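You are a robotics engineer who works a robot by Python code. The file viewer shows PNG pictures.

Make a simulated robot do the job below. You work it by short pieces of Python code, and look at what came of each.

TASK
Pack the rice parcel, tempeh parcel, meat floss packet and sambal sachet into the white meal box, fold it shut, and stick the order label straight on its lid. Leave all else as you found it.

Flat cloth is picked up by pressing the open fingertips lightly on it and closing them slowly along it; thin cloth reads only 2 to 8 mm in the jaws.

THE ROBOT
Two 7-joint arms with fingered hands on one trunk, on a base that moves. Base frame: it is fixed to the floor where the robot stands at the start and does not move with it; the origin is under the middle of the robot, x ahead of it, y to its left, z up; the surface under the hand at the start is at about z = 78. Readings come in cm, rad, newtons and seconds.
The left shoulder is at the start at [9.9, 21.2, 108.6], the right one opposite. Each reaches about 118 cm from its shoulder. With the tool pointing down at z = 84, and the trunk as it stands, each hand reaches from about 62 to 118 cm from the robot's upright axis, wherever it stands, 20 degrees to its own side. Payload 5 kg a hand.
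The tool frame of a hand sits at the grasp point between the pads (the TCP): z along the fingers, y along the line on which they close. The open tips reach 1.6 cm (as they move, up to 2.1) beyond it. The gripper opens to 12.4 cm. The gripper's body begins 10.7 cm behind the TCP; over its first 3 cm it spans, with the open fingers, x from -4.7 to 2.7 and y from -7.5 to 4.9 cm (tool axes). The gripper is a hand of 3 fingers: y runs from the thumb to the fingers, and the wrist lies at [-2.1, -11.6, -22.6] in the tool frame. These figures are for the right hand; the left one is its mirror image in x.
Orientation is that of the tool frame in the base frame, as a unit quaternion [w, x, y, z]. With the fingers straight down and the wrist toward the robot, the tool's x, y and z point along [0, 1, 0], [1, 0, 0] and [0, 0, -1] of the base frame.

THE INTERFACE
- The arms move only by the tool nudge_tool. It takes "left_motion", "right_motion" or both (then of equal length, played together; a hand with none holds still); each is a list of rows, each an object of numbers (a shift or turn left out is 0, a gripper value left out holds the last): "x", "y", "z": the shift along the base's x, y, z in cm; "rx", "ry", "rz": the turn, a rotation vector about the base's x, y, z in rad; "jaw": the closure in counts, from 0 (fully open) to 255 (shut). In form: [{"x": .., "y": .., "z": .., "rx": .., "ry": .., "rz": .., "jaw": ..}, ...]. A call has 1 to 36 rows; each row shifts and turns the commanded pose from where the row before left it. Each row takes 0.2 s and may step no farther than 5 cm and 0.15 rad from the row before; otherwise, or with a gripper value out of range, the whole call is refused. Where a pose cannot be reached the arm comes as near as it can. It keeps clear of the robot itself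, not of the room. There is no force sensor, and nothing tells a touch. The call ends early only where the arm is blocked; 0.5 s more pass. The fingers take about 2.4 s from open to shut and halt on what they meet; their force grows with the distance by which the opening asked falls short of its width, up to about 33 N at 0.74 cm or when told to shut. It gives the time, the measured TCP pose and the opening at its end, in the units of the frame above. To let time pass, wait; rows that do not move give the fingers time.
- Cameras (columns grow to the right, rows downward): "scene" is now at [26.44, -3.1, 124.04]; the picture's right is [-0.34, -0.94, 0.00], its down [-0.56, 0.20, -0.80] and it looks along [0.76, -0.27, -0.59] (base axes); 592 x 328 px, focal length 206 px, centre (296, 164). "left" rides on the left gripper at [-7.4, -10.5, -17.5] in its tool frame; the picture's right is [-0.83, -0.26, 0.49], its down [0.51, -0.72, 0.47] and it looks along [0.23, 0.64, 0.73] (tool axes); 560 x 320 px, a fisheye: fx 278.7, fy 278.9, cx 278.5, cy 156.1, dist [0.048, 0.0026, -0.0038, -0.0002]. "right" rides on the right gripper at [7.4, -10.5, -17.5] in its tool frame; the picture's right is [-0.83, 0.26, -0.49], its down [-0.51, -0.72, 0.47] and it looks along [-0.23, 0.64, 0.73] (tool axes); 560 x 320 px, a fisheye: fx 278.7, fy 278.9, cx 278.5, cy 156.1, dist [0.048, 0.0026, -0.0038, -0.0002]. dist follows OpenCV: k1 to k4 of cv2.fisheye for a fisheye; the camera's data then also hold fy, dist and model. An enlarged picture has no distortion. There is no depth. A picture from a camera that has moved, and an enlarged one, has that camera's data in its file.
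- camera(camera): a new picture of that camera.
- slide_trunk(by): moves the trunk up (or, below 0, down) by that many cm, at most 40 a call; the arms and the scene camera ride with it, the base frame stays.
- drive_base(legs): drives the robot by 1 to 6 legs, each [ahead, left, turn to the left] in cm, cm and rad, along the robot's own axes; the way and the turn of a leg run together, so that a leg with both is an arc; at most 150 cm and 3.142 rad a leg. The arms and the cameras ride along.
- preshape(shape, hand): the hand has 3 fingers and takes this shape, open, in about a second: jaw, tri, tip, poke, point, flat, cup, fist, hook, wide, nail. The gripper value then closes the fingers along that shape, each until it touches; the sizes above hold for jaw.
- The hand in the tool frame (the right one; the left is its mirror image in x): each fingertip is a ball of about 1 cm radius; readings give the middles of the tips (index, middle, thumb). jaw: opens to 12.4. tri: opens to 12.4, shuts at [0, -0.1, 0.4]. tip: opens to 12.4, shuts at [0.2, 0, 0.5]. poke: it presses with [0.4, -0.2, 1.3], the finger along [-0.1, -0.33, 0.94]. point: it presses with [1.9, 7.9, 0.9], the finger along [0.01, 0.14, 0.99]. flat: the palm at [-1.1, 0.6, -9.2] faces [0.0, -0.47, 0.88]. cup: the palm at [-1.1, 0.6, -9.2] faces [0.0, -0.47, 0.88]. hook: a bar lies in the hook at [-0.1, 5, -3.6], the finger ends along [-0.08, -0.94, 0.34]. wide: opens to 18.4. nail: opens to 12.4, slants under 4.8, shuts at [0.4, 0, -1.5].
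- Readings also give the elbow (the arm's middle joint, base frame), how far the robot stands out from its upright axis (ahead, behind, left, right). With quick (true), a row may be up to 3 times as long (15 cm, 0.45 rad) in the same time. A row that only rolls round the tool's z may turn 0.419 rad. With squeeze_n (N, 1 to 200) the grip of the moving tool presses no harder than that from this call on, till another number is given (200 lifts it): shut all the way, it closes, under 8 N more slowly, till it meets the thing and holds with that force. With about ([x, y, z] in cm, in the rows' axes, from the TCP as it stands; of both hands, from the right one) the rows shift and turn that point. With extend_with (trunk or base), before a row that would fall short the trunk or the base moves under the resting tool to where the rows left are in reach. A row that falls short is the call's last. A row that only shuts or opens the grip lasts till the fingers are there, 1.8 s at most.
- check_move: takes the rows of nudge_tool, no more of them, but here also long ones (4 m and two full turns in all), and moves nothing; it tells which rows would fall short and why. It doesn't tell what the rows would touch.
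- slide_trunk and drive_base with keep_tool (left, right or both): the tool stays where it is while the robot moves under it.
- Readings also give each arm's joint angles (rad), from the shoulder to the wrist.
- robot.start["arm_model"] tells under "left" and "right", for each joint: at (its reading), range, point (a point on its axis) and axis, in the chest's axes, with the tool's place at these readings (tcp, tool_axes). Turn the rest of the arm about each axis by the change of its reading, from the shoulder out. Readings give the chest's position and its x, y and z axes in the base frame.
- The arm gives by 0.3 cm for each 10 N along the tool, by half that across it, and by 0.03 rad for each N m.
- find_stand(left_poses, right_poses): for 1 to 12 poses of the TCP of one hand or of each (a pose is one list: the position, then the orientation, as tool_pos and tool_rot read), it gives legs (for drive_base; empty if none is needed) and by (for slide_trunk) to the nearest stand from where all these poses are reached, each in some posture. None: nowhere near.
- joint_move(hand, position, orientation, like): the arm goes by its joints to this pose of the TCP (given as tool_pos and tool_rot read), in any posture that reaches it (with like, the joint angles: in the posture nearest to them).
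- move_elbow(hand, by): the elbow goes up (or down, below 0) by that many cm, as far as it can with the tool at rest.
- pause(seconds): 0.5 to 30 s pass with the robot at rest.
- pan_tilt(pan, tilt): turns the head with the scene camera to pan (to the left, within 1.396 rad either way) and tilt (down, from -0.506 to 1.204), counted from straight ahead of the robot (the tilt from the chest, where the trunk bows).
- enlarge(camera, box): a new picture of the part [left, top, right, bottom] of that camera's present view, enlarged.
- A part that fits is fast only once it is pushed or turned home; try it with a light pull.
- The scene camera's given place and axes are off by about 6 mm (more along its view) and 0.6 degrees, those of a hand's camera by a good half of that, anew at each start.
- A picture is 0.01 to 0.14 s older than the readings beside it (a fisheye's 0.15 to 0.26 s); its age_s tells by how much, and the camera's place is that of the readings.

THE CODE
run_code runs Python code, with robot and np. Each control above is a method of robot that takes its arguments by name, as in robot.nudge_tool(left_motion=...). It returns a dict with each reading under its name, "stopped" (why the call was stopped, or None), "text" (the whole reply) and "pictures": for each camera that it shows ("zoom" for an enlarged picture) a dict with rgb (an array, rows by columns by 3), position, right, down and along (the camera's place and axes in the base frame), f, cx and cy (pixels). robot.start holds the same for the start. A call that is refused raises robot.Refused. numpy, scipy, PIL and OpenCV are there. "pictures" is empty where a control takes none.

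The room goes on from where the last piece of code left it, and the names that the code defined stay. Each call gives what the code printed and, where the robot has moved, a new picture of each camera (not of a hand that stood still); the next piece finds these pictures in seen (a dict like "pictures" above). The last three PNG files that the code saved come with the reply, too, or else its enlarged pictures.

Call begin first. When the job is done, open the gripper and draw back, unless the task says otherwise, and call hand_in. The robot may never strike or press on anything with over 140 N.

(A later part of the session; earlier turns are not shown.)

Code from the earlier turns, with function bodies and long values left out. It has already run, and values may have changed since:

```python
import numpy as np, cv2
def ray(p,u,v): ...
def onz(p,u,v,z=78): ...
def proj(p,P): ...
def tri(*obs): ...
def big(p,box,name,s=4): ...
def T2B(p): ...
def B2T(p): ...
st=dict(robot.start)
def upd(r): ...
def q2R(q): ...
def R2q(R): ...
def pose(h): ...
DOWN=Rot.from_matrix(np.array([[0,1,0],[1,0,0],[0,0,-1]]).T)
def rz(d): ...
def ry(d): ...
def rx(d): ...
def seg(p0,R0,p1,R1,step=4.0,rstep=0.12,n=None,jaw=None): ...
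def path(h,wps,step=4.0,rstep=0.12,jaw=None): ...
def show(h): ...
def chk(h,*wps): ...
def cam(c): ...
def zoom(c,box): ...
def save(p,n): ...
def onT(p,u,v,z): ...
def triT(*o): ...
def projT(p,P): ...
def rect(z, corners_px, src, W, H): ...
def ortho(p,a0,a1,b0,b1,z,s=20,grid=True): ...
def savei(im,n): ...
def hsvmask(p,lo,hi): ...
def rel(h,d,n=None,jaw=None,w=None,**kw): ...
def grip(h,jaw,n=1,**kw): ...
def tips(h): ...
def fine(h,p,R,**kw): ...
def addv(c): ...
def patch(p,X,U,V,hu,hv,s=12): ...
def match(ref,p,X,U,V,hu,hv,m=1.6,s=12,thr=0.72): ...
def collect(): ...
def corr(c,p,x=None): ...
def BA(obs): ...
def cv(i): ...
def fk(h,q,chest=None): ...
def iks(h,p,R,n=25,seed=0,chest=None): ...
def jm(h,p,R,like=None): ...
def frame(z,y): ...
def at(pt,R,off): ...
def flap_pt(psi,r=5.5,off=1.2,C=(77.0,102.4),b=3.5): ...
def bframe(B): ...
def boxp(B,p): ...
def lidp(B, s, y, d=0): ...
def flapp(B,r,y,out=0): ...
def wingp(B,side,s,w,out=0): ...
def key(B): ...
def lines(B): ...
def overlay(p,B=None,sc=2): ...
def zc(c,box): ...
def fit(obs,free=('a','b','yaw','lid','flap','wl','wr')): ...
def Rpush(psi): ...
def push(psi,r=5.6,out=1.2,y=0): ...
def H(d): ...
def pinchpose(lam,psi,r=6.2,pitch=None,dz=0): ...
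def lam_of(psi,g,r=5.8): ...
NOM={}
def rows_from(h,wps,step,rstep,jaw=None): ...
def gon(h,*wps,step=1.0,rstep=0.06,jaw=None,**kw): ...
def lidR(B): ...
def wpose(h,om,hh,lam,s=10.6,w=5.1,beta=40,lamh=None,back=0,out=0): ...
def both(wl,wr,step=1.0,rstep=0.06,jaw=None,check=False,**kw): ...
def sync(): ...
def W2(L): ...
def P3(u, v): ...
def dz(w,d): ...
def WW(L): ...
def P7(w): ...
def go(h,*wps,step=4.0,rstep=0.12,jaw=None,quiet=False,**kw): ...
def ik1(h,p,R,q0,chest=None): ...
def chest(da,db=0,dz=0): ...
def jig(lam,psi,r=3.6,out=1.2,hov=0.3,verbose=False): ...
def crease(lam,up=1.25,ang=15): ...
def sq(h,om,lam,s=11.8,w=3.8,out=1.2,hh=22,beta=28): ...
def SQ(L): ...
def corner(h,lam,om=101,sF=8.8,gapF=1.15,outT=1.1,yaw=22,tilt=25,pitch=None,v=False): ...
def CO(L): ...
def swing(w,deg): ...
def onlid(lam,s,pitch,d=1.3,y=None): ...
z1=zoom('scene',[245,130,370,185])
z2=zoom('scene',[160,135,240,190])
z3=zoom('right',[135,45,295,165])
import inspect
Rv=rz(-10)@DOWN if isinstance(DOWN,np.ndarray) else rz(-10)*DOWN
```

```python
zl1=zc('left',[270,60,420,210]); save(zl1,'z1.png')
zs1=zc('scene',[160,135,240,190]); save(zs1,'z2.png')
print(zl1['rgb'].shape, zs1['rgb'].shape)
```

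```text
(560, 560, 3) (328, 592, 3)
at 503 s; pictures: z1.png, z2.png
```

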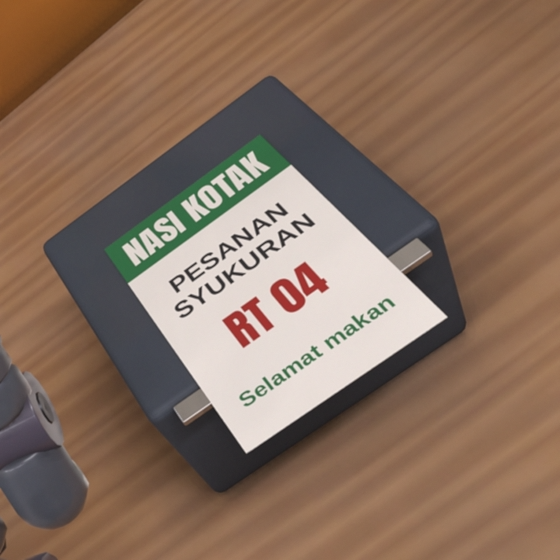

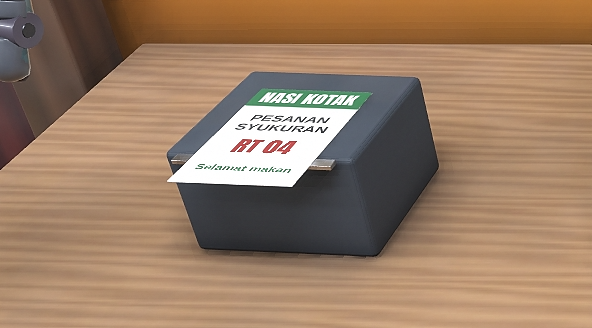

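```python
LP={'NL':((246,453),(167,181)),'NR':((447,317),(292,187)),'FR':((260,135),(373,93)),'FL':((105,249),(261,89)),
    'barL':((184,423),(170,160)),'barR':((431,253),(331,165)),'botL':((221,491),(202,248)),'botR':((466,328),(378,256))}
for k,(a,b) in LP.items():
    print(k, triT((zl1,*a),(zs1,*b)))
```

```text
NL (array([84.3 , 46.67, 85.33]), [0.04, 0.04])
NR (array([83.81, 39.04, 85.32]), [0.08, 0.08])
FR (array([95.28, 38.34, 85.33]), [0.06, 0.06])
FL (array([95.66, 45.96, 85.4 ]), [0.08, 0.08])
barL (array([86.73, 47.7 , 85.28]), [0.05, 0.05])
barR (array([86.16, 37.71, 85.3 ]), [0.01, 0.01])
botL (array([87.82, 48.42, 77.9 ]), [0.03, 0.03])
botR (array([87.08, 36.76, 77.89]), [0.02, 0.02])
at 503 s; pictures: none, as the robot has not moved
```

```python
def RA(p,yaw=0): 
    r=np.radians(p); return rz(yaw)*frame(np.array([np.cos(r),0,-np.sin(r)]),np.array([np.sin(r),0,np.cos(r)]))
def RBb(p,yaw=0):
    r=np.radians(p); return rz(yaw)*frame(np.array([np.cos(r),0,-np.sin(r)]),-np.array([np.sin(r),0,np.cos(r)]))
print(np.round(RA(30).as_matrix(),2)); print(np.round(RBb(0).as_matrix(),2))
print([k for k in st.keys()])
q0=np.array([2.039,1.147,-1.147,1.548,1.374,-1.215,0.202])
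for nm,p,R in (('A disp',[85,42.8,85.4],RA(30,-3.6)),('A box',[63,2.5,90],RA(30,-1)),('B disp',[85,42.8,85.3],RBb(5,-3.6)),('B disp30',[86,42.8,92],RBb(30,-3.6)),('B box',[63,2.5,90],RBb(20,-1))):
    for s in (q0, np.array([1.5,0.8,-0.8,1.8,1,-0.8,2.8]), np.array([1.5,0.8,-0.8,1.8,1,-0.8,-2.8]),np.array([1.5,0.8,-0.8,1.8,-1,0.8,0])):
        print(nm, ik1('left',np.array(p),R,s))
```

```text
[[ 0.    0.5   0.87]
 [ 1.    0.    0.  ]
 [ 0.    0.87 -0.5 ]]
[[ 0.  0.  1.]
 [-1.  0.  0.]
 [ 0. -1.  0.]]
['stopped', 'text', 'clock', 'left_tool_pos', 'left_tool_rot', 'left_finger_gap', 'left_shape', 'left_fingertips', 'left_joint angles', 'left_elbow', 'right_tool_pos', 'right_tool_rot', 'right_finger_gap', 'right_shape', 'right_fingertips', 'right_joint angles', 'right_elbow', 'trunk travel left (down, up)', 'robot x, y, heading', 'stands out', 'chest position', 'chest axes', 'head pan, tilt', 'pictures', 'arm_model', "left joints allow a turn about the tool's z of", "right joints allow a turn about the tool's z of", 'right hand out of reach, approached as far as the arm can', 'left hand out of reach, approached as far as the arm can']
A disp (0.0, 0.68, array([ 1.06,  1.  , -0.55,  1.83, -0.62, -0.44,  1.64]))
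A disp (0.0, 0.68, array([ 1.15,  1.06, -0.7 ,  1.83, -0.7 , -0.5 ,  1.79]))
A disp (0.01, 0.51, array([ 1.51,  1.18, -1.18,  1.83,  2.35,  0.64, -1.08]))
A disp (0.0, 0.68, array([ 0.9 ,  0.69, -0.15,  1.83, -0.02, -0.32,  0.73]))
A box (0.01, 0.16, array([ 1.08,  0.39, -0.97,  2.36, -0.81, -1.31,  0.98]))
A box (0.01, 0.16, array([ 1.04,  0.36, -0.93,  2.36, -0.81, -1.27,  0.95]))
A box (0.0, 0.16, array([ 1.06,  0.38, -0.95,  2.36,  2.33,  1.29, -2.18]))
A box (0.0, 0.16, array([ 0.91,  0.26, -0.8 ,  2.36, -0.82, -1.14,  0.82]))
B disp (0.0, 0.65, array([ 1.98,  1.14, -1.5 ,  1.87,  0.8 , -0.86, -2.21]))
B disp (0.0, 0.28, array([ 1.23, -0.12,  0.45,  1.87,  0.05, -1.62,  2.63]))
B disp (0.0, 0.65, array([ 1.81,  1.13, -1.29,  1.87,  0.8 , -0.91, -2.28]))
B disp (0.0, 0.52, array([ 1.82,  1.13, -1.3 ,  1.86, -2.34,  0.91,  0.86]))
B disp30 (0.0, 0.44, array([ 2.2 ,  1.  , -1.47,  1.63,  1.36, -1.33, -2.56]))
B disp30 (2.44, 0.0, array([ 1.45,  0.24,  0.08,  1.64,  0.24, -2.01,  3.  ]))
B disp30 (0.0, 0.44, array([ 2.2 ,  1.  , -1.47,  1.63,  1.36, -1.33, -2.56]))
B disp30 (0.0, 0.66, array([ 2.17,  0.99, -1.42,  1.63, -1.8 ,  1.35,  0.57]))
B box (0.0, 0.29, array([ 2.36,  0.46, -1.72,  2.22,  1.06, -1.53, -1.36]))
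B box (5.67, 0.0, array([ 0.92, -0.4 , -0.4 ,  2.29, -0.53, -2.01,  3.  ]))
B box (0.0, 0.29, array([ 2.36,  0.46, -1.72,  2.22,  1.06, -1.53, -1.36]))
B box (0.0, 0.29, array([ 2.37,  0.46, -1.73,  2.22, -2.07,  1.52,  1.79]))
at 503 s; pictures: none, as the robot has not moved
```

```python
def Rroll(p,roll,yaw=0):
    from scipy.spatial.transform import Rotation as Ro
    return RA(p,yaw)*Ro.from_rotvec([0,0,np.radians(roll)])
for r in (90,-90): print(r,np.round(Rroll(45,r).as_matrix()[:,1],2))
W=[(np.array([78,50,100.]),Rroll(65,25,-4)),(np.array([78,47,100.]),Rroll(45,90,-4)),(np.array([77,44,98.]),Rroll(25,140,-4)),(np.array([76,43.3,95.]),RBb(10,-3.6))]
r=chk('left',*W)
q_=q0
for p,R in W:
    e=ik1('left',p,R,q_); q_=e[2]; print(e)
```

```text
90 [ 0. -1.  0.]
-90 [0. 1. 0.]
every row is in reach
left fingertips at the last pose, as now bent (base frame): [[86.0, 18.6, 93.5], [85.1, 16.3, 93.5], [86.1, 17.7, 96.5]]
(0.0, 0.74, array([ 1.66,  1.28, -0.74,  1.77,  1.44, -0.84, -0.16]))
(0.0, 0.82, array([ 1.61,  1.14, -0.57,  1.64,  1.84, -1.19, -1.58]))
(0.0, 0.67, array([ 1.82,  1.23, -0.92,  1.84,  1.63, -1.17, -2.19]))
(0.0, 0.43, array([ 2.03,  1.29, -1.33,  2.09,  1.04, -1.11, -2.31]))
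at 503 s; pictures: scene
```

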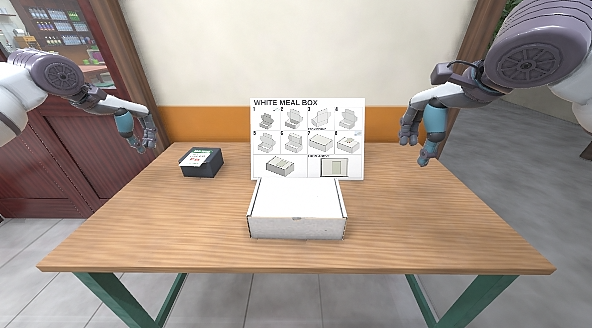

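```python
go('left',*W)
grip('left',195,2)
show('left'); print(tips('left'))
```

```text
left pos [76.14 43.   94.83] y [-0.17  0.01 -0.99] z [ 0.98 -0.06 -0.17] gap 0.78 q [1.848, 1.265, -1.136, 2.089, 1.004, -1.148, -2.337] elbow [ 22.3   70.58 104.09] t 509.2
left gap 2.56 tips [[-0.8, 2.36, 0.52], [1.58, 2.44, 0.45], [0.0, -2.43, 0.43]]
left pos [76.1  43.04 94.82] y [-0.17  0.01 -0.99] z [ 0.98 -0.06 -0.17] gap 2.56 q [1.847, 1.267, -1.136, 2.089, 1.005, -1.148, -2.335] elbow [ 22.3   70.58 104.09] t 510.4
[[76.27 43.82 92.41]
 [76.03 41.45 92.34]
 [76.93 42.99 97.14]]
at 510 s; pictures: scene, left
```

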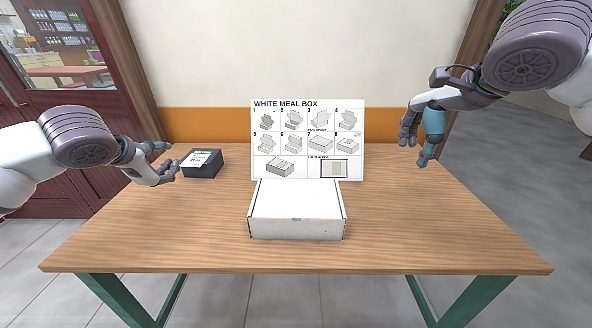

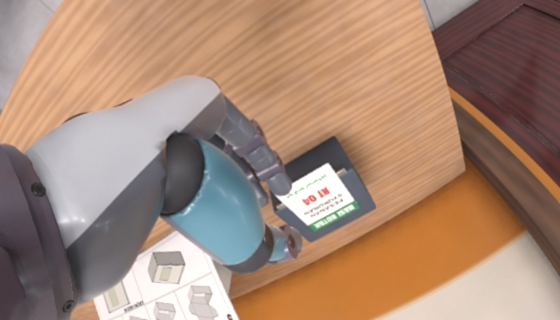

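```python
Wr=[(np.array([68,-10,101.]),rz(35)*ry(-12)*DOWN),(np.array([73,8,98.]),rz(75)*ry(-22)*DOWN)]
r=chk('right',*Wr)
go('right',*Wr)
RL=RBb(7,-3.6)
go('left',(np.array([78,43.2,91.]),RL),(np.array([79.5,43.2,88.]),RL))
```

```text
every row is in reach
right fingertips at the last pose, as now bent (base frame): [[73.3, -10.7, 98.8], [75.4, -12.0, 98.9], [69.9, -17.6, 95.8]]
right pos [72.78  8.02 97.87] y [0.24 0.9  0.38] z [ 0.09  0.37 -0.93] gap 6.2 q [1.984, 0.709, -1.152, 1.756, 1.801, -0.895, -0.382] elbow [ 44.11 -44.8  101.76] t 513.3
left pos [79.42 43.38 87.93] y [-0.13  0.01 -0.99] z [ 0.99 -0.06 -0.13] gap 2.57 q [1.759, 1.223, -1.194, 2.009, 0.853, -1.005, -2.295] elbow [ 23.62  70.24 101.87] t 514.6
at 515 s; pictures: scene, right, left
```

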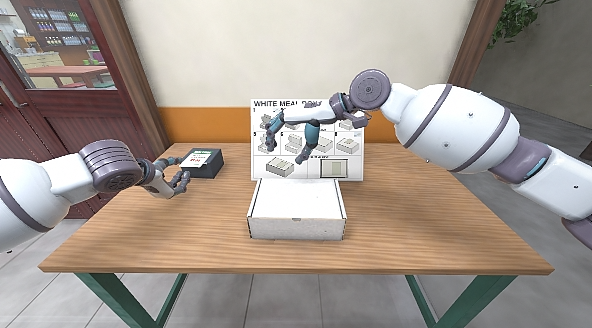

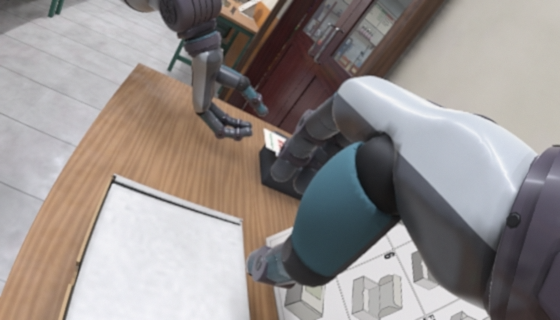

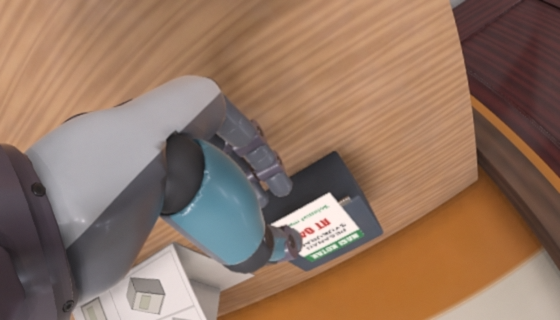

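```python
go('right',(np.array([76,12,95.]),rz(58)*ry(-28)*DOWN))
upd(robot.pause(seconds=0.5))
pr=cam('right')
u=projT(pr,np.array([81,43,85.])); print(u)
u=np.array(u).ravel()
zr=zc('right',[int(u[0]-70),int(u[1]-70),int(u[0]+70),int(u[1]+70)]); save(zr,'z1.png')
zs=zc('scene',[130,135,240,205]); save(zs,'z2.png')
```

```text
right pos [76.02 12.15 94.82] y [0.46 0.75 0.47] z [ 0.25  0.39 -0.89] gap 6.2 q [1.955, 0.686, -1.239, 1.843, 1.278, -0.665, 0.161] elbow [ 44.6  -43.88 100.28] t 515.7
[[193.05 120.46]]
at 516 s; pictures: scene, right, z1.png, z2.png
```

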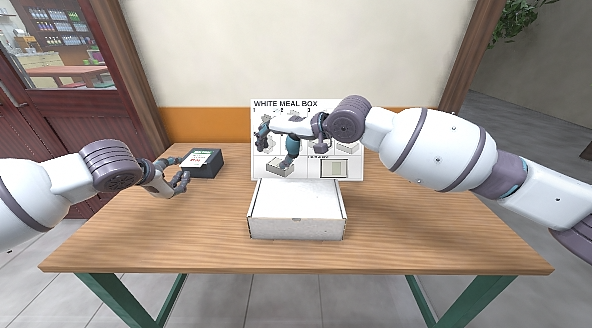

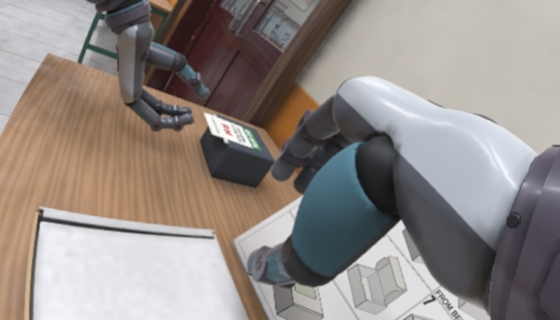

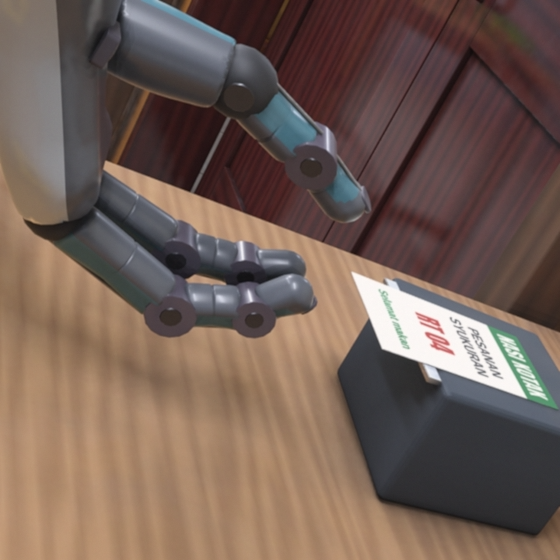

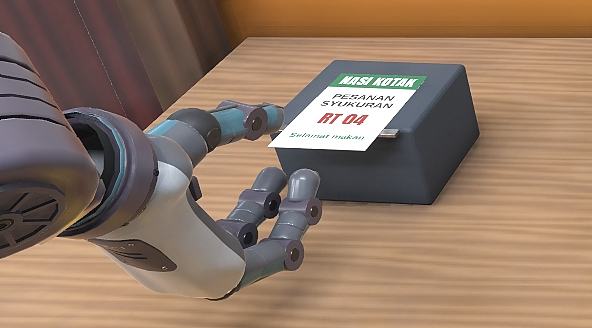

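```python
print('PIP',triT((zr,170,317),(zs,295,256)))
print('DIP',triT((zr,255,319),(zs,315,211)))
print('thumb IP',triT((zr,311,167),(zs,256,125)))
print('palm corner',triT((zr,45,235),(zs,225,298)))
print('NL',triT((zr,352,272),(zs,268,147)),triT((zr,352,272),(zl1,246,453)))
print('NR',triT((zr,383,349),(zs,365,151)),triT((zr,383,349),(zl1,447,317)))
print(tips('left')); show('left')
print(projT(zr,tips('left')),projT(zs,tips('left')))
```

```text
PIP (array([74.91, 41.03, 82.55]), [0.11, 0.11])
DIP (array([78.34, 40.83, 83.84]), [0.11, 0.11])
thumb IP (array([77.93, 42.5 , 91.29]), [0.15, 0.15])
palm corner (array([69.37, 42.55, 83.77]), [0.19, 0.19])
NL (array([84.53, 46.8 , 85.23]), [0.13, 0.13]) (array([84.4 , 46.62, 85.4 ]), [0.09, 0.09])
NR (array([84.14, 39.29, 85.15]), [0.11, 0.11]) (array([83.92, 38.98, 85.4 ]), [0.07, 0.07])
[[79.71 44.16 85.52]
 [79.49 41.79 85.44]
 [80.18 43.32 90.28]]
left pos [79.45 43.37 87.92] y [-0.13  0.01 -0.99] z [ 0.99 -0.06 -0.13] gap 2.57 q [1.759, 1.223, -1.194, 2.009, 0.853, -1.005, -2.295] elbow [ 23.62  70.24 101.87] t 516.2
[[281.01 265.32]
 [286.34 290.39]
 [337.72 197.59]] [[270.19 178.77]
 [302.16 181.67]
 [264.82 118.34]]
at 516 s; pictures: none, as the robot has not moved
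```

```python
RL=RBb(10,-3.6)
grip('left',205,1)
go('left',(np.array([81,43.05,86.5]),RL),step=2)
fine('left',np.array([82,43.0,85.4]),RL)
fine('left',np.array([85.0,42.8,85.4]),RL,step=1.0)
print(tips('left'))
upd(robot.pause(seconds=0.5))
zr=zc('right',[150,70,250,170]); save(zr,'z1.png')
zs=zc('scene',[150,140,230,195]); save(zs,'z2.png')
```

```text
left gap 2.36 tips [[-0.86, 2.2, 0.46], [1.65, 2.24, 0.53], [-0.07, -2.32, 0.41]]
left pos [80.99 43.03 86.74] y [-0.17  0.01 -0.99] z [ 0.98 -0.06 -0.17] gap 2.36 q [1.768, 1.182, -1.199, 1.953, 0.895, -1.028, -2.334] elbow [ 25.37  68.94 101.44] t 517.5
left pos [81.97 43.16 85.69] y [-0.17  0.01 -0.99] z [ 0.98 -0.06 -0.17] gap 2.36 q [1.758, 1.162, -1.201, 1.922, 0.883, -1.012, -2.34] elbow [ 25.97  68.8  100.6 ] t 518.9
left pos [85.02 42.72 85.46] y [-0.17  0.01 -0.98] z [ 0.98 -0.06 -0.17] gap 2.36 q [1.772, 1.101, -1.199, 1.84, 0.892, -1.019, -2.379] elbow [28.4 67.3 99.8] t 520.8
[[85.14 43.58 83.21]
 [85.05 41.07 83.16]
 [85.83 42.74 87.67]]
at 521 s; pictures: scene, left, z1.png, z2.png
```

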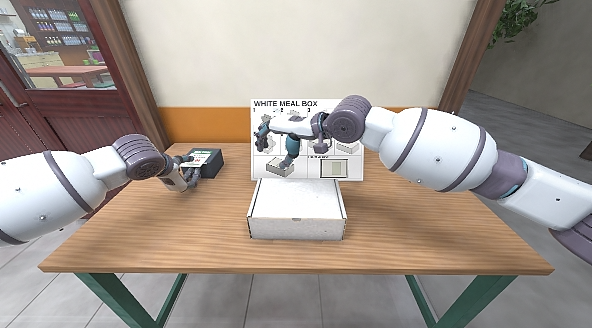

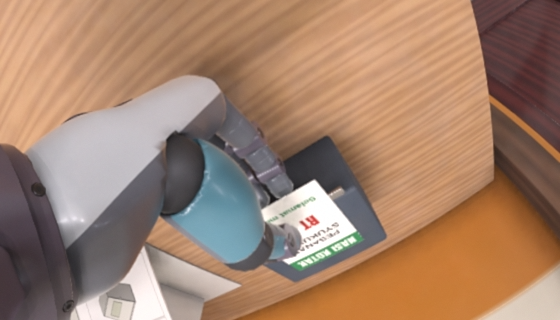

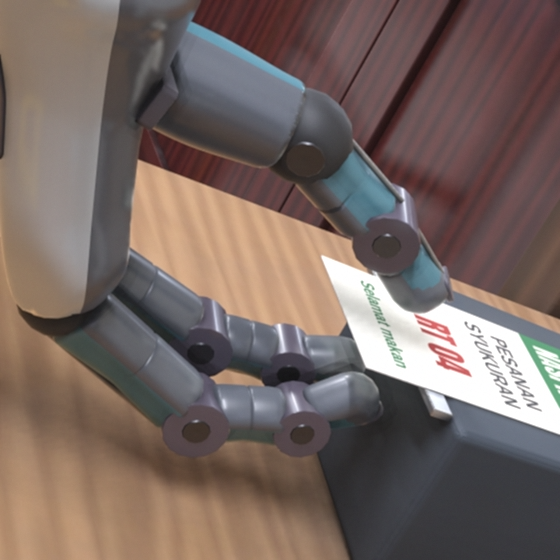

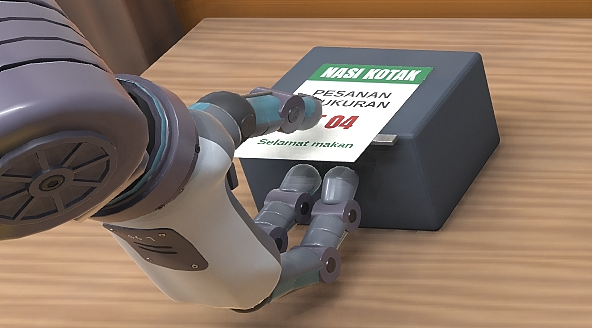

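```python
print('thumb',triT((zr,417,283),(zs,304,110)))
print('middle',triT((zr,350,401),(zs,341,184)))
print('NL',triT((zr,322,255),(zs,233,157)))
print('NR',triT((zr,366,367),(zs,355,162)))
print('barR',triT((zr,441,417),(zs,393,141)))
print(projT(zr,tips('left')),projT(zs,tips('left')))
```

```text
thumb (array([86.01, 42.44, 87.51]), [0.01, 0.01])
middle (array([85.48, 41.27, 82.63]), [0.07, 0.07])
NL (array([84.36, 46.54, 85.36]), [0.14, 0.14])
NR (array([83.99, 39.15, 85.26]), [0.1, 0.1])
barR (array([87.01, 38.15, 84.79]), [0.07, 0.07])
[[331.36 351.74]
 [346.82 391.57]
 [412.33 273.76]] [[298.29 177.74]
 [339.07 179.57]
 [296.97 108.93]]
at 521 s; pictures: none, as the robot has not moved
```

```python
grip('left',232,1,squeeze_n=15)
grip('left',255,3,squeeze_n=15)
show('left'); print(tips('left'))
zr=zc('right',[150,70,250,170]); save(zr,'z1.png')
zs=zc('scene',[150,140,230,195]); save(zs,'z2.png')
zl=zc('left',[240,130,400,290]); save(zl,'z3.png')
```

```text
left gap 1.23 tips [[-0.81, 1.23, 0.39], [1.62, 1.52, 0.53], [0.02, -1.42, 0.19]]
left gap 0.04 tips [[-0.84, 0.55, 0.37], [1.57, 0.61, 0.44], [0.03, -0.98, 0.35]]
left pos [85.07 42.76 85.42] y [-0.17  0.01 -0.99] z [ 0.98 -0.06 -0.17] gap 0.04 q [1.772, 1.101, -1.199, 1.84, 0.892, -1.019, -2.379] elbow [28.54 67.33 99.84] t 523.8
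[[85.39 43.58 84.82]
 [85.3  41.17 84.74]
 [85.58 42.7  86.33]]
at 524 s; pictures: scene, left, z1.png, z2.png, z3.png
```

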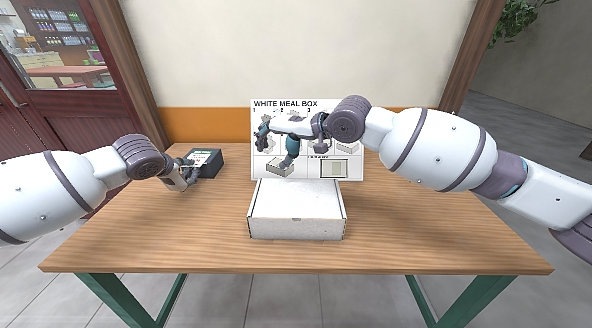

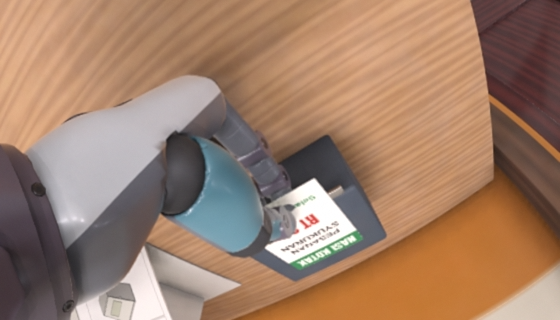

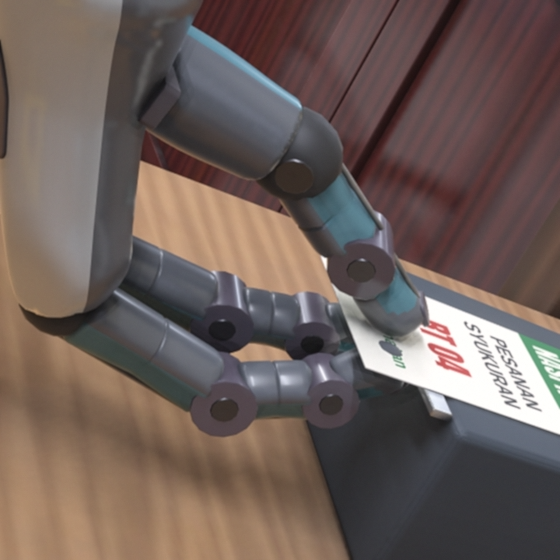

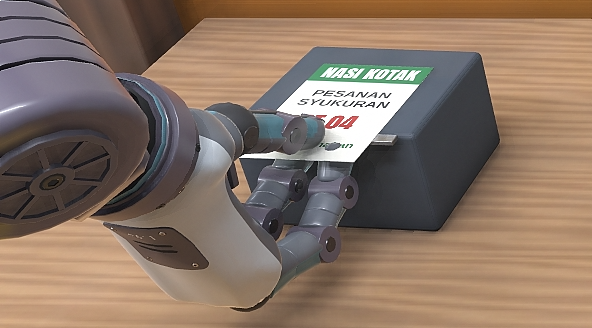

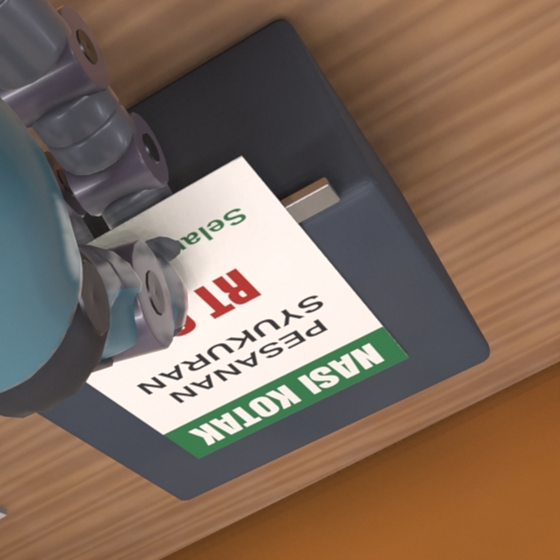

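```python
sync()
print(NOM['left'][0])
P0=NOM['left'][0].copy()
gon('left',(P0+[0.05,0,0.4],RBb(11,-3.6)),(P0+[0.15,0,0.8],RBb(12,-3.6)),(P0+[0.25,-0.01,1.2],RBb(14,-3.6)))
upd(robot.pause(seconds=0.5))
zr=zc('right',[170,70,290,190]); save(zr,'z1.png')
zs=zc('scene',[150,135,230,190]); save(zs,'z2.png')
zl=zc('left',[240,130,400,290]); save(zl,'z3.png')
```

```text
[85.07 42.76 85.42]
left pos [85.06 42.84 86.29] y [-0.25  0.02 -0.97] z [ 0.97 -0.06 -0.25] gap 0.04 q [1.815, 1.084, -1.196, 1.81, 0.991, -1.107, -2.442] elbow [ 29.4   66.64 100.77] t 524.9
  dev [-0.26  0.09 -0.33] [ 0.14  0.57 -0.09] [[-0.74, 0.65, 0.34], [1.59, 1.11, 0.58], [0.09, -0.8, 0.21]]
at 525 s; pictures: scene, left, z1.png, z2.png, z3.png
```

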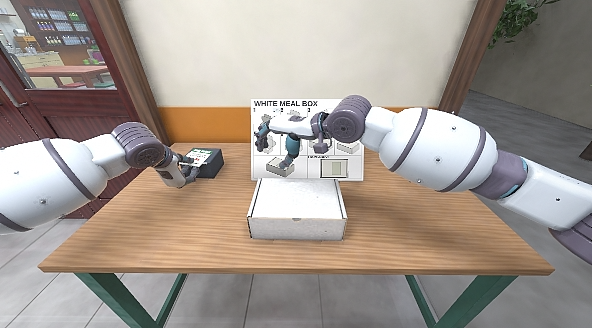

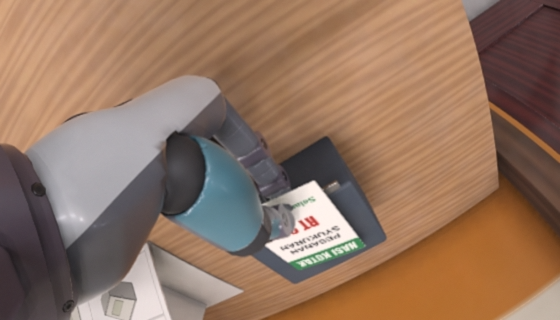

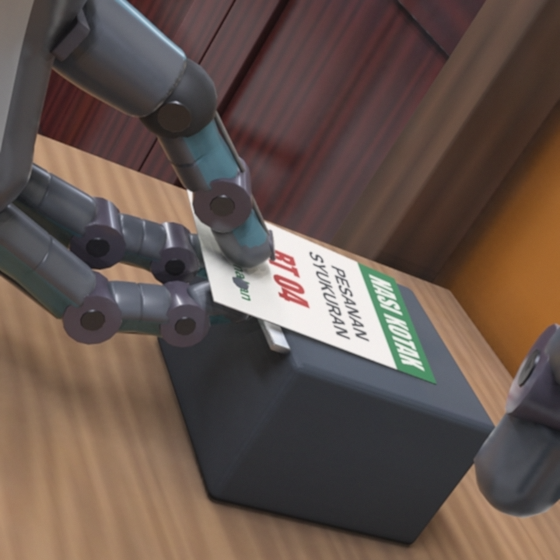

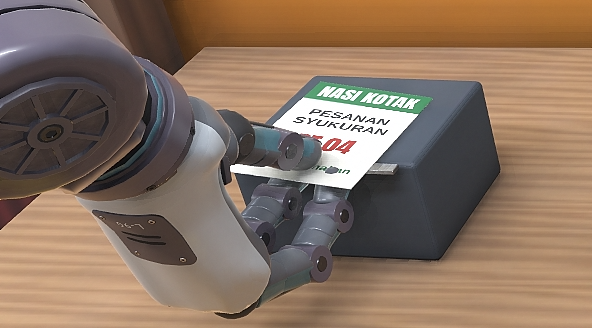

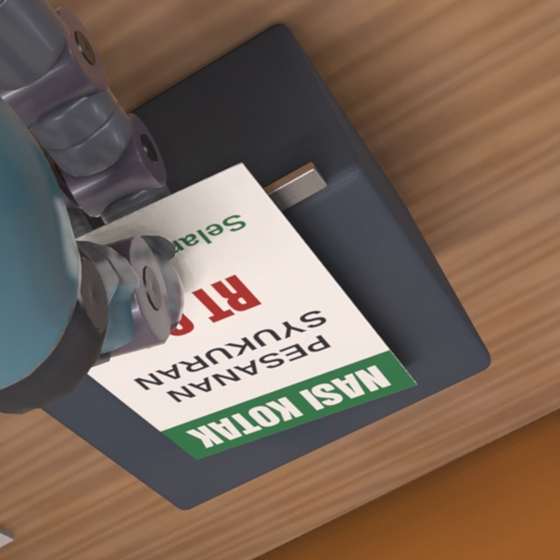

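```python
gon('left',(P0+[-0.3,0.02,1.2],RBb(13,-3.6)),(P0+[-0.8,0.05,1.3],RBb(12,-3.6)),(P0+[-1.0,0.06,2.0],RBb(11,-3.6)),(P0+[-1.0,0.06,3.0],RBb(10,-3.6)))
upd(robot.pause(seconds=0.5))
show('left'); print(st['left_fingertips'])
zr=zc('right',[170,60,290,180]); save(zr,'z1.png')
zs=zc('scene',[150,130,230,185]); save(zs,'z2.png')
zl=zc('left',[240,130,400,290]); save(zl,'z3.png')
```

```text
left pos [83.97 42.84 88.67] y [-0.17  0.01 -0.98] z [ 0.98 -0.06 -0.17] gap 0.0 q [1.798, 1.124, -1.175, 1.88, 0.93, -1.063, -2.386] elbow [ 27.95  67.66 101.06] t 526.7
  dev [-0.1   0.02  0.25] [-0.07 -0.02  0.01] [[-0.91, 0.68, 0.39], [1.64, 0.62, 0.36], [-0.05, -0.97, 0.33]]
left pos [84.02 42.62 88.66] y [-0.17  0.01 -0.98] z [ 0.98 -0.06 -0.17] gap 0.0 q [1.799, 1.122, -1.175, 1.878, 0.93, -1.065, -2.388] elbow [ 27.99  67.78 101.07] t 527.2
[[-0.91, 0.68, 0.39], [1.64, 0.62, 0.36], [-0.05, -0.97, 0.33]]
at 527 s; pictures: scene, left, z1.png, z2.png, z3.png
```

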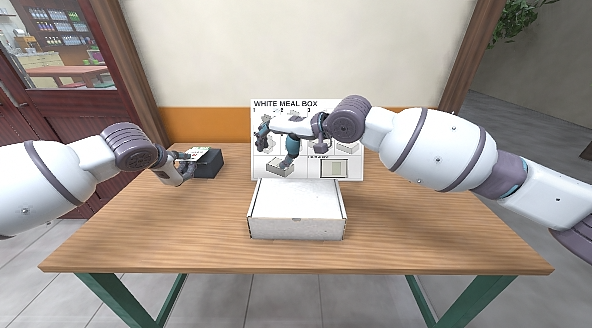

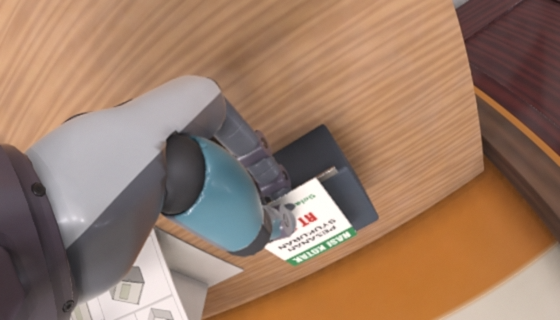

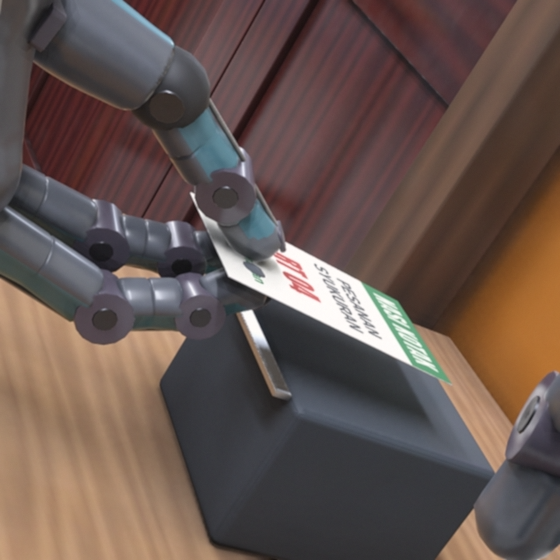

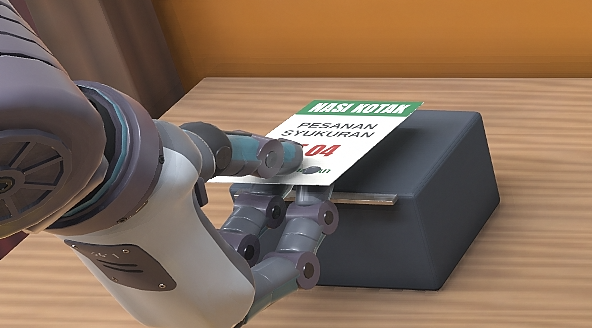

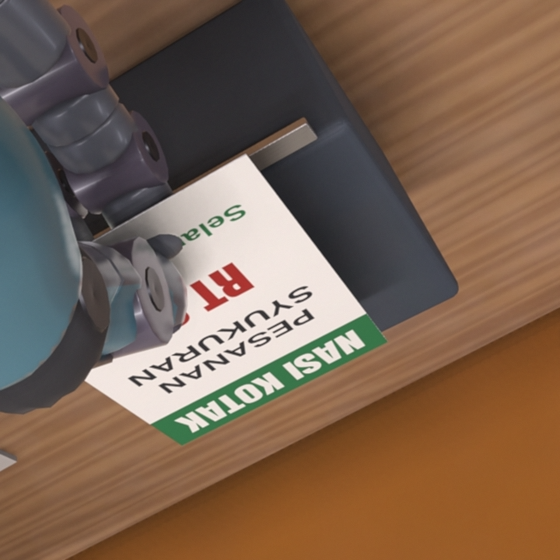

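```python
gon('left',(P0+[-2.0,0.1,5.0],RBb(10,-3.6)),(P0+[-5.0,0,7.0],RBb(13,-3.6)),(P0+[-8.0,-1,8.0],RBb(18,-3)),(P0+[-11.0,-2,8.5],RBb(22,-2)))
upd(robot.pause(seconds=0.7))
show('left'); pLm,RLm=pose('left')
c=pLm+RLm.apply([0,0,4.5])
def around(cn,pt,w,h=None):
    p=cam(cn); u=np.array(projT(p,np.array(pt))).ravel(); h=h or w
    Hh,Ww=p['rgb'].shape[:2]
    x0=int(np.clip(u[0]-w/2,0,Ww-w)); y0=int(np.clip(u[1]-h/2,0,Hh-h))
    return zc(cn,[x0,y0,x0+w,y0+h])
zr=around('right',c,120); save(zr,'z1.png')
zs=around('scene',c,90,56); save(zs,'z2.png')
zl=around('left',c,140); save(zl,'z3.png')
```

```text
left pos [74.11 40.59 94.  ] y [-0.38  0.01 -0.93] z [ 0.93 -0.04 -0.38] gap 0.0 q [1.925, 1.187, -1.141, 2.065, 1.175, -1.393, -2.334] elbow [ 26.22  69.21 104.47] t 530.6
  dev [ 0.04 -0.17  0.08] [-0.13  0.1  -0.15] [[-0.82, 0.75, 0.39], [1.52, 0.62, 0.44], [-0.05, -0.97, 0.33]]
left pos [74.15 40.63 93.96] y [-0.38  0.01 -0.93] z [ 0.93 -0.03 -0.38] gap 0.0 q [1.925, 1.187, -1.143, 2.063, 1.176, -1.393, -2.334] elbow [ 26.25  69.35 104.33] t 531.3
at 531 s; pictures: scene, left, z1.png, z2.png, z3.png
```

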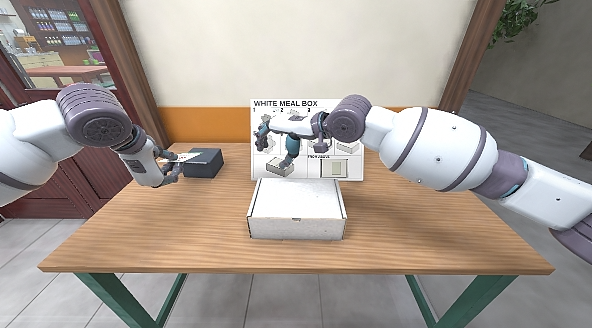

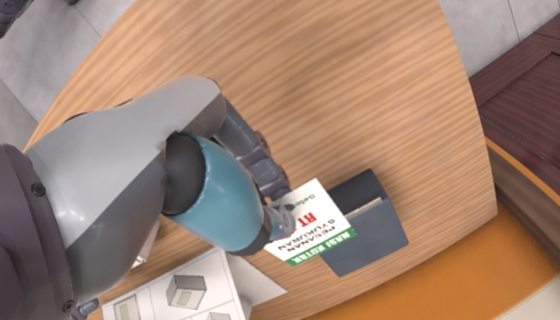

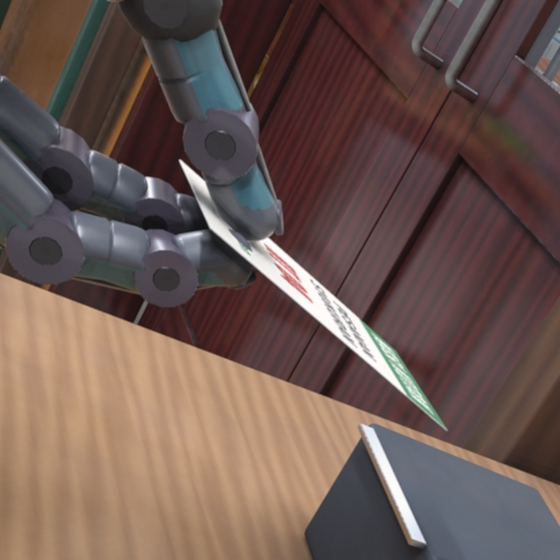

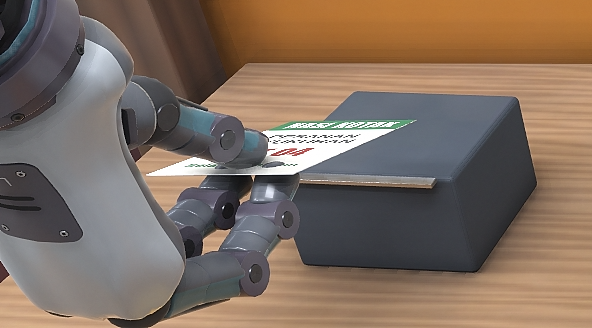

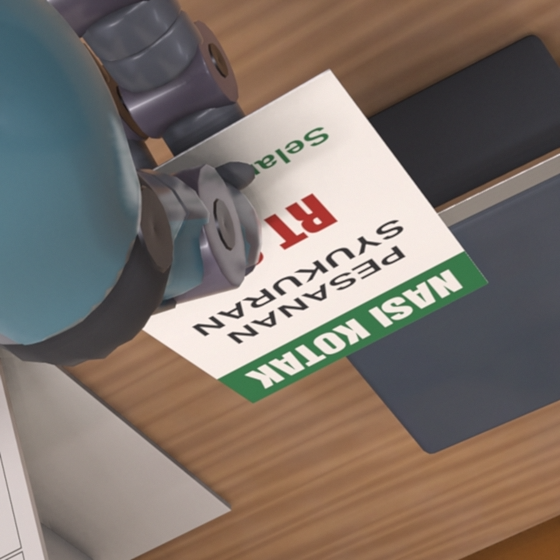

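```python
from scipy.optimize import least_squares
from scipy.spatial.transform import Rotation as Ro
LL,LW=11.43,7.62
LC={'NL':[-LL/2,LW/2,0],'NR':[-LL/2,-LW/2,0],'FL':[LL/2,LW/2,0],'FR':[LL/2,-LW/2,0]}
def fitlab(obs,c0):
    def res(x):
        R=Ro.from_euler('ZYX',x[3:],degrees=True); r=[]
        for p,d in obs:
            for k,uv in d.items():
                r+=list(np.array(projT(p,x[:3]+R.apply(LC[k]))).ravel()-uv)
        return np.array(r)
    s=least_squares(res,np.r_[c0,0,10,0]); print('centre',np.round(s.x[:3],2),'yaw,pitch,roll',np.round(s.x[3:],1),'res',np.round(s.fun,1))
    return s.x[:3],Ro.from_euler('ZYX',s.x[3:],degrees=True)
obs=[(zl,{'FL':(488,284),'FR':(254,403),'NL':(329,69)}),(zr,{'NL':(180,160),'NR':(209,229),'FR':(447,430),'FL':(364,322)}),(zs,{'NL':(146,174),'NR':(295,175),'FR':(417,121),'FL':(287,120)})]
cl,Rl=fitlab(obs,c)
fitlab(obs[1:],c); fitlab(obs[:2],c)
cH=RLm.inv().apply(cl-pLm); RH=RLm.inv()*Rl
print(cH, np.round(RH.as_matrix(),3))
print('DIP',triT((zr,166,278),(zs,287,219)),'PIP',triT((zr,45,251),(zs,255,273)))
for P in (triT((zr,166,278),(zs,287,219))[0],triT((zr,45,251),(zs,255,273))[0]): print(RLm.inv().apply(P-pLm), Rl.inv().apply(P-cl))
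zb=zc('scene',[235,165,360,250]); save(zb,'z1.png')
```

```text
centre [78.43 40.58 92.6 ] yaw,pitch,roll [-3.4 16.  -2.4] res [ 4.7 -3.4  3.6 -2.3 -6.4  1.9 -8.2 -6.6 -3.4 -1.6 -5.4 -4.  24.  21.  -1.7 -1.3 -0.2 -2.9 -3.6 -2.1 -1.2 -0.2]
centre [78.39 40.58 92.59] yaw,pitch,roll [-1.1 16.5 -1.7] res [-10.9  -8.7   1.1   3.   -6.7  -3.9  18.6  17.3  -0.   -0.8   5.5  -3.9  -6.2  -1.3  -6.6   1.6]
centre [78.42 40.6  92.64] yaw,pitch,roll [-3.3 16.1 -2.6] res [ 5.5 -3.9  4.5 -1.8 -6.   2.2 -8.2 -7.8 -2.6 -3.3 -5.3 -5.1 23.5 20.2]
[-0.09 -0.36  4.48] [[ 0.03 -1.   -0.03]
 [-0.11  0.03 -0.99]
 [ 0.99  0.03 -0.11]]
DIP (array([72.71, 38.24, 91.75]), [0.08, 0.08]) PIP (array([69.16, 38.25, 91.05]), [0.07, 0.07])
[ 2.42  2.57 -0.42] [-5.12 -2.57 -2.47]
[ 2.53  4.56 -3.45] [-8.34 -2.71 -4.13]
at 531 s; pictures: z1.png
```

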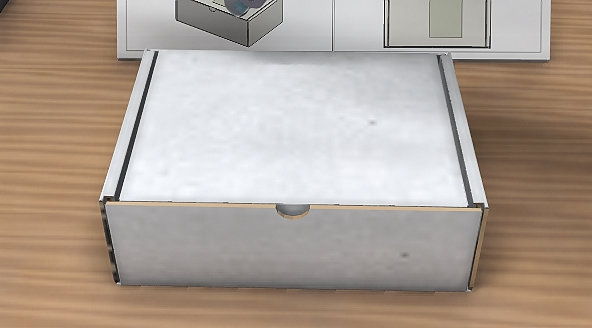

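```python
for k,uv in {'FL':(121,201),'FR':(468,206),'BR':(437,54),'BL':(157,51)}.items():
    print(k,np.round(onT(zb,*uv,86.35),2))
Wr=[(np.array([76,0,98.]),rz(58)*ry(-20)*DOWN),(np.array([77,-14,96.]),rz(70)*ry(-10)*DOWN)]
r=chk('right',*Wr)
go('right',*Wr)
upd(robot.pause(seconds=0.5))
zr=around('right',[68,4.5,86.3],260); save(zr,'z1.png')
zb=zc('scene',[235,165,360,250]); save(zb,'z2.png')
```

```text
FL [59.62 15.92 86.35]
FR [59.42 -6.28 86.35]
BR [75.7  -6.69 86.35]
BL [75.87 16.08 86.35]
every row is in reach
right fingertips at the last pose, as now bent (base frame): [[71.1, -33.3, 96.2], [73.0, -34.7, 96.3], [66.7, -40.2, 94.9]]
right pos [ 77.32 -14.12  95.97] y [0.34 0.92 0.18] z [ 0.06  0.17 -0.98] gap 6.2 q [2.033, 0.916, -1.161, 1.592, 1.925, -1.148, -0.609] elbow [ 38.05 -52.19 104.58] t 533.3
at 534 s; pictures: scene, right, z1.png, z2.png
```

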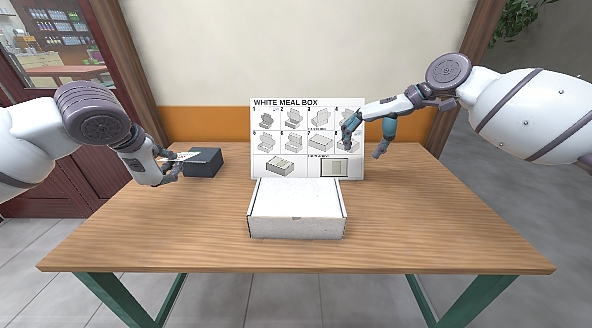

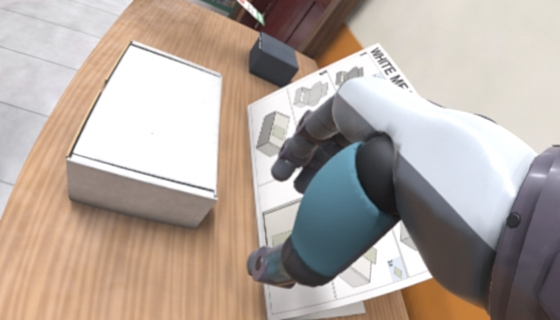

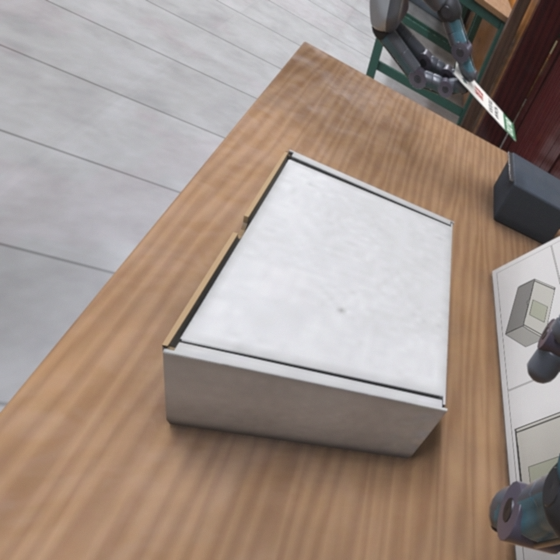

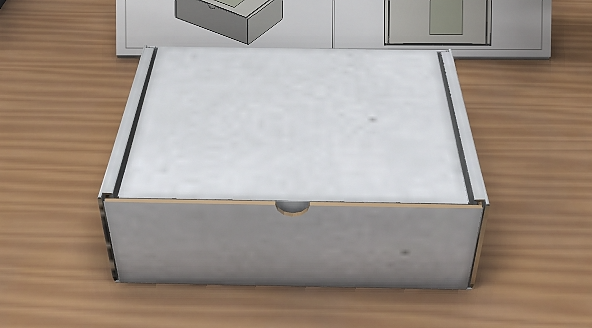

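```python
K={}
for k,(u1,u2) in {'FL':((293,160),(119,197)),'FR':((180,340),(469,203)),'BR':((443,397),(437,51)),'BL':((451,227),(157,47)),'spot':((341,310),(372,119))}.items():
    t=triT((zr,*u1),(zb,*u2)); K[k]=t[0]; print(k,t,np.round(onT(zr,*u1,86.35),2),np.round(onT(zb,*u2,86.35),2))
cc=(K['FL']+K['FR']+K['BR']+K['BL'])/4
ya=np.degrees(np.arctan2(-(K['FL'][0]-K['FR'][0]+K['BL'][0]-K['BR'][0]),K['FL'][1]-K['FR'][1]+K['BL'][1]-K['BR'][1]))
print(cc,ya)
def handfor(far,phi,yaw,roll=0):
    Rw=Ro.from_euler('ZYX',[yaw,phi,roll],degrees=True)
    cw=np.array(far,float)-Rw.apply([LL/2,0,0])
    Rh=Rw*RH.inv(); return cw-Rh.apply(cH),Rh
far=np.array([67.75+LL/2,4.7-2.1,86.35])
W=[(np.array([68,28,97.]),RLm),handfor(far+[0,8,6],26,-0.7),handfor(far+[0,0,4],26,-0.7)]
print(W[-1][0],handfor(far,26,-0.7)[0])
r=chk('left',*W,handfor(far,26,-0.7),handfor(far+[-5,0,0],26,-0.7),handfor(far+[-8,0,3],26,-0.7))
```

```text
FL (array([60.62, 16.38, 85.74]), [0.29, 0.29]) [60.87 15.84 86.35] [59.7  16.   86.35]
FR (array([59.98, -6.38, 85.83]), [0.08, 0.08]) [60.15 -6.67 86.35] [59.42 -6.28 86.35]
BR (array([76.12, -6.7 , 86.09]), [0.06, 0.06]) [76.07 -6.82 86.35] [75.69 -6.64 86.35]
BL (array([76.6 , 16.19, 86.02]), [0.09, 0.09]) [76.54 15.81 86.35] [76.   16.04 86.35]
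spot (array([67.83, -0.76, 86.04]), [0.08, 0.08]) [67.86 -0.97 86.35] [67.37 -0.76 86.35]
[68.33  4.87 85.92] -1.4044467879879248
[64.35  2.5  94.92] [64.35  2.5  90.92]
every row is in reach
left fingertips at the last pose, as now bent (base frame): [[54.5, -13.9, 93.2], [53.8, -16.2, 93.1], [54.9, -15.0, 94.5]]
at 534 s; pictures: scene
```

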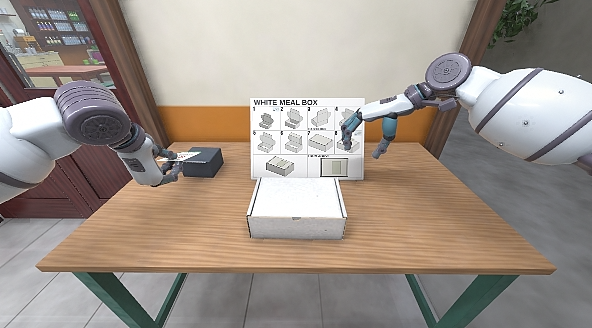

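```python
far=np.array([68.1+LL/2-0.04,4.7-2.1-0.1,86.3])
W=[(np.array([68,28,97.]),RLm),handfor(far+[0,8,6],26,-1.1),handfor(far+[0,0,3],26,-1.1)]
go('left',*W,step=2.5)
fine('left',*W[-1])
upd(robot.pause(seconds=0.7))
show('left'); print(st['left_fingertips'])
zr=around('right',[68,3,89],170); save(zr,'z1.png')
zs=around('scene',[68,3,89],110,70); save(zs,'z2.png')
zl=around('left',[68,3,89],240); save(zl,'z3.png')
```

```text
left pos [64.27  2.42 93.78] y [-0.53  0.04 -0.85] z [ 0.85  0.01 -0.53] gap 0.0 q [2.185, 0.438, -1.396, 2.079, 1.269, -1.772, -1.593] elbow [ 50.61  42.98 108.26] t 538.0
left pos [64.62  2.45 93.81] y [-0.53  0.04 -0.85] z [ 0.85  0.01 -0.53] gap 0.0 q [2.183, 0.44, -1.396, 2.07, 1.267, -1.768, -1.604] elbow [ 50.61  42.98 108.26] t 538.5
left pos [64.75  2.49 93.99] y [-0.53  0.04 -0.85] z [ 0.85  0.02 -0.53] gap 0.0 q [2.185, 0.438, -1.396, 2.068, 1.269, -1.772, -1.597] elbow [ 50.7   43.53 108.14] t 539.2
[[-0.87, 0.62, 0.41], [1.57, 0.67, 0.39], [0.01, -0.94, 0.3]]
at 539 s; pictures: scene, left, z1.png, z2.png, z3.png
```

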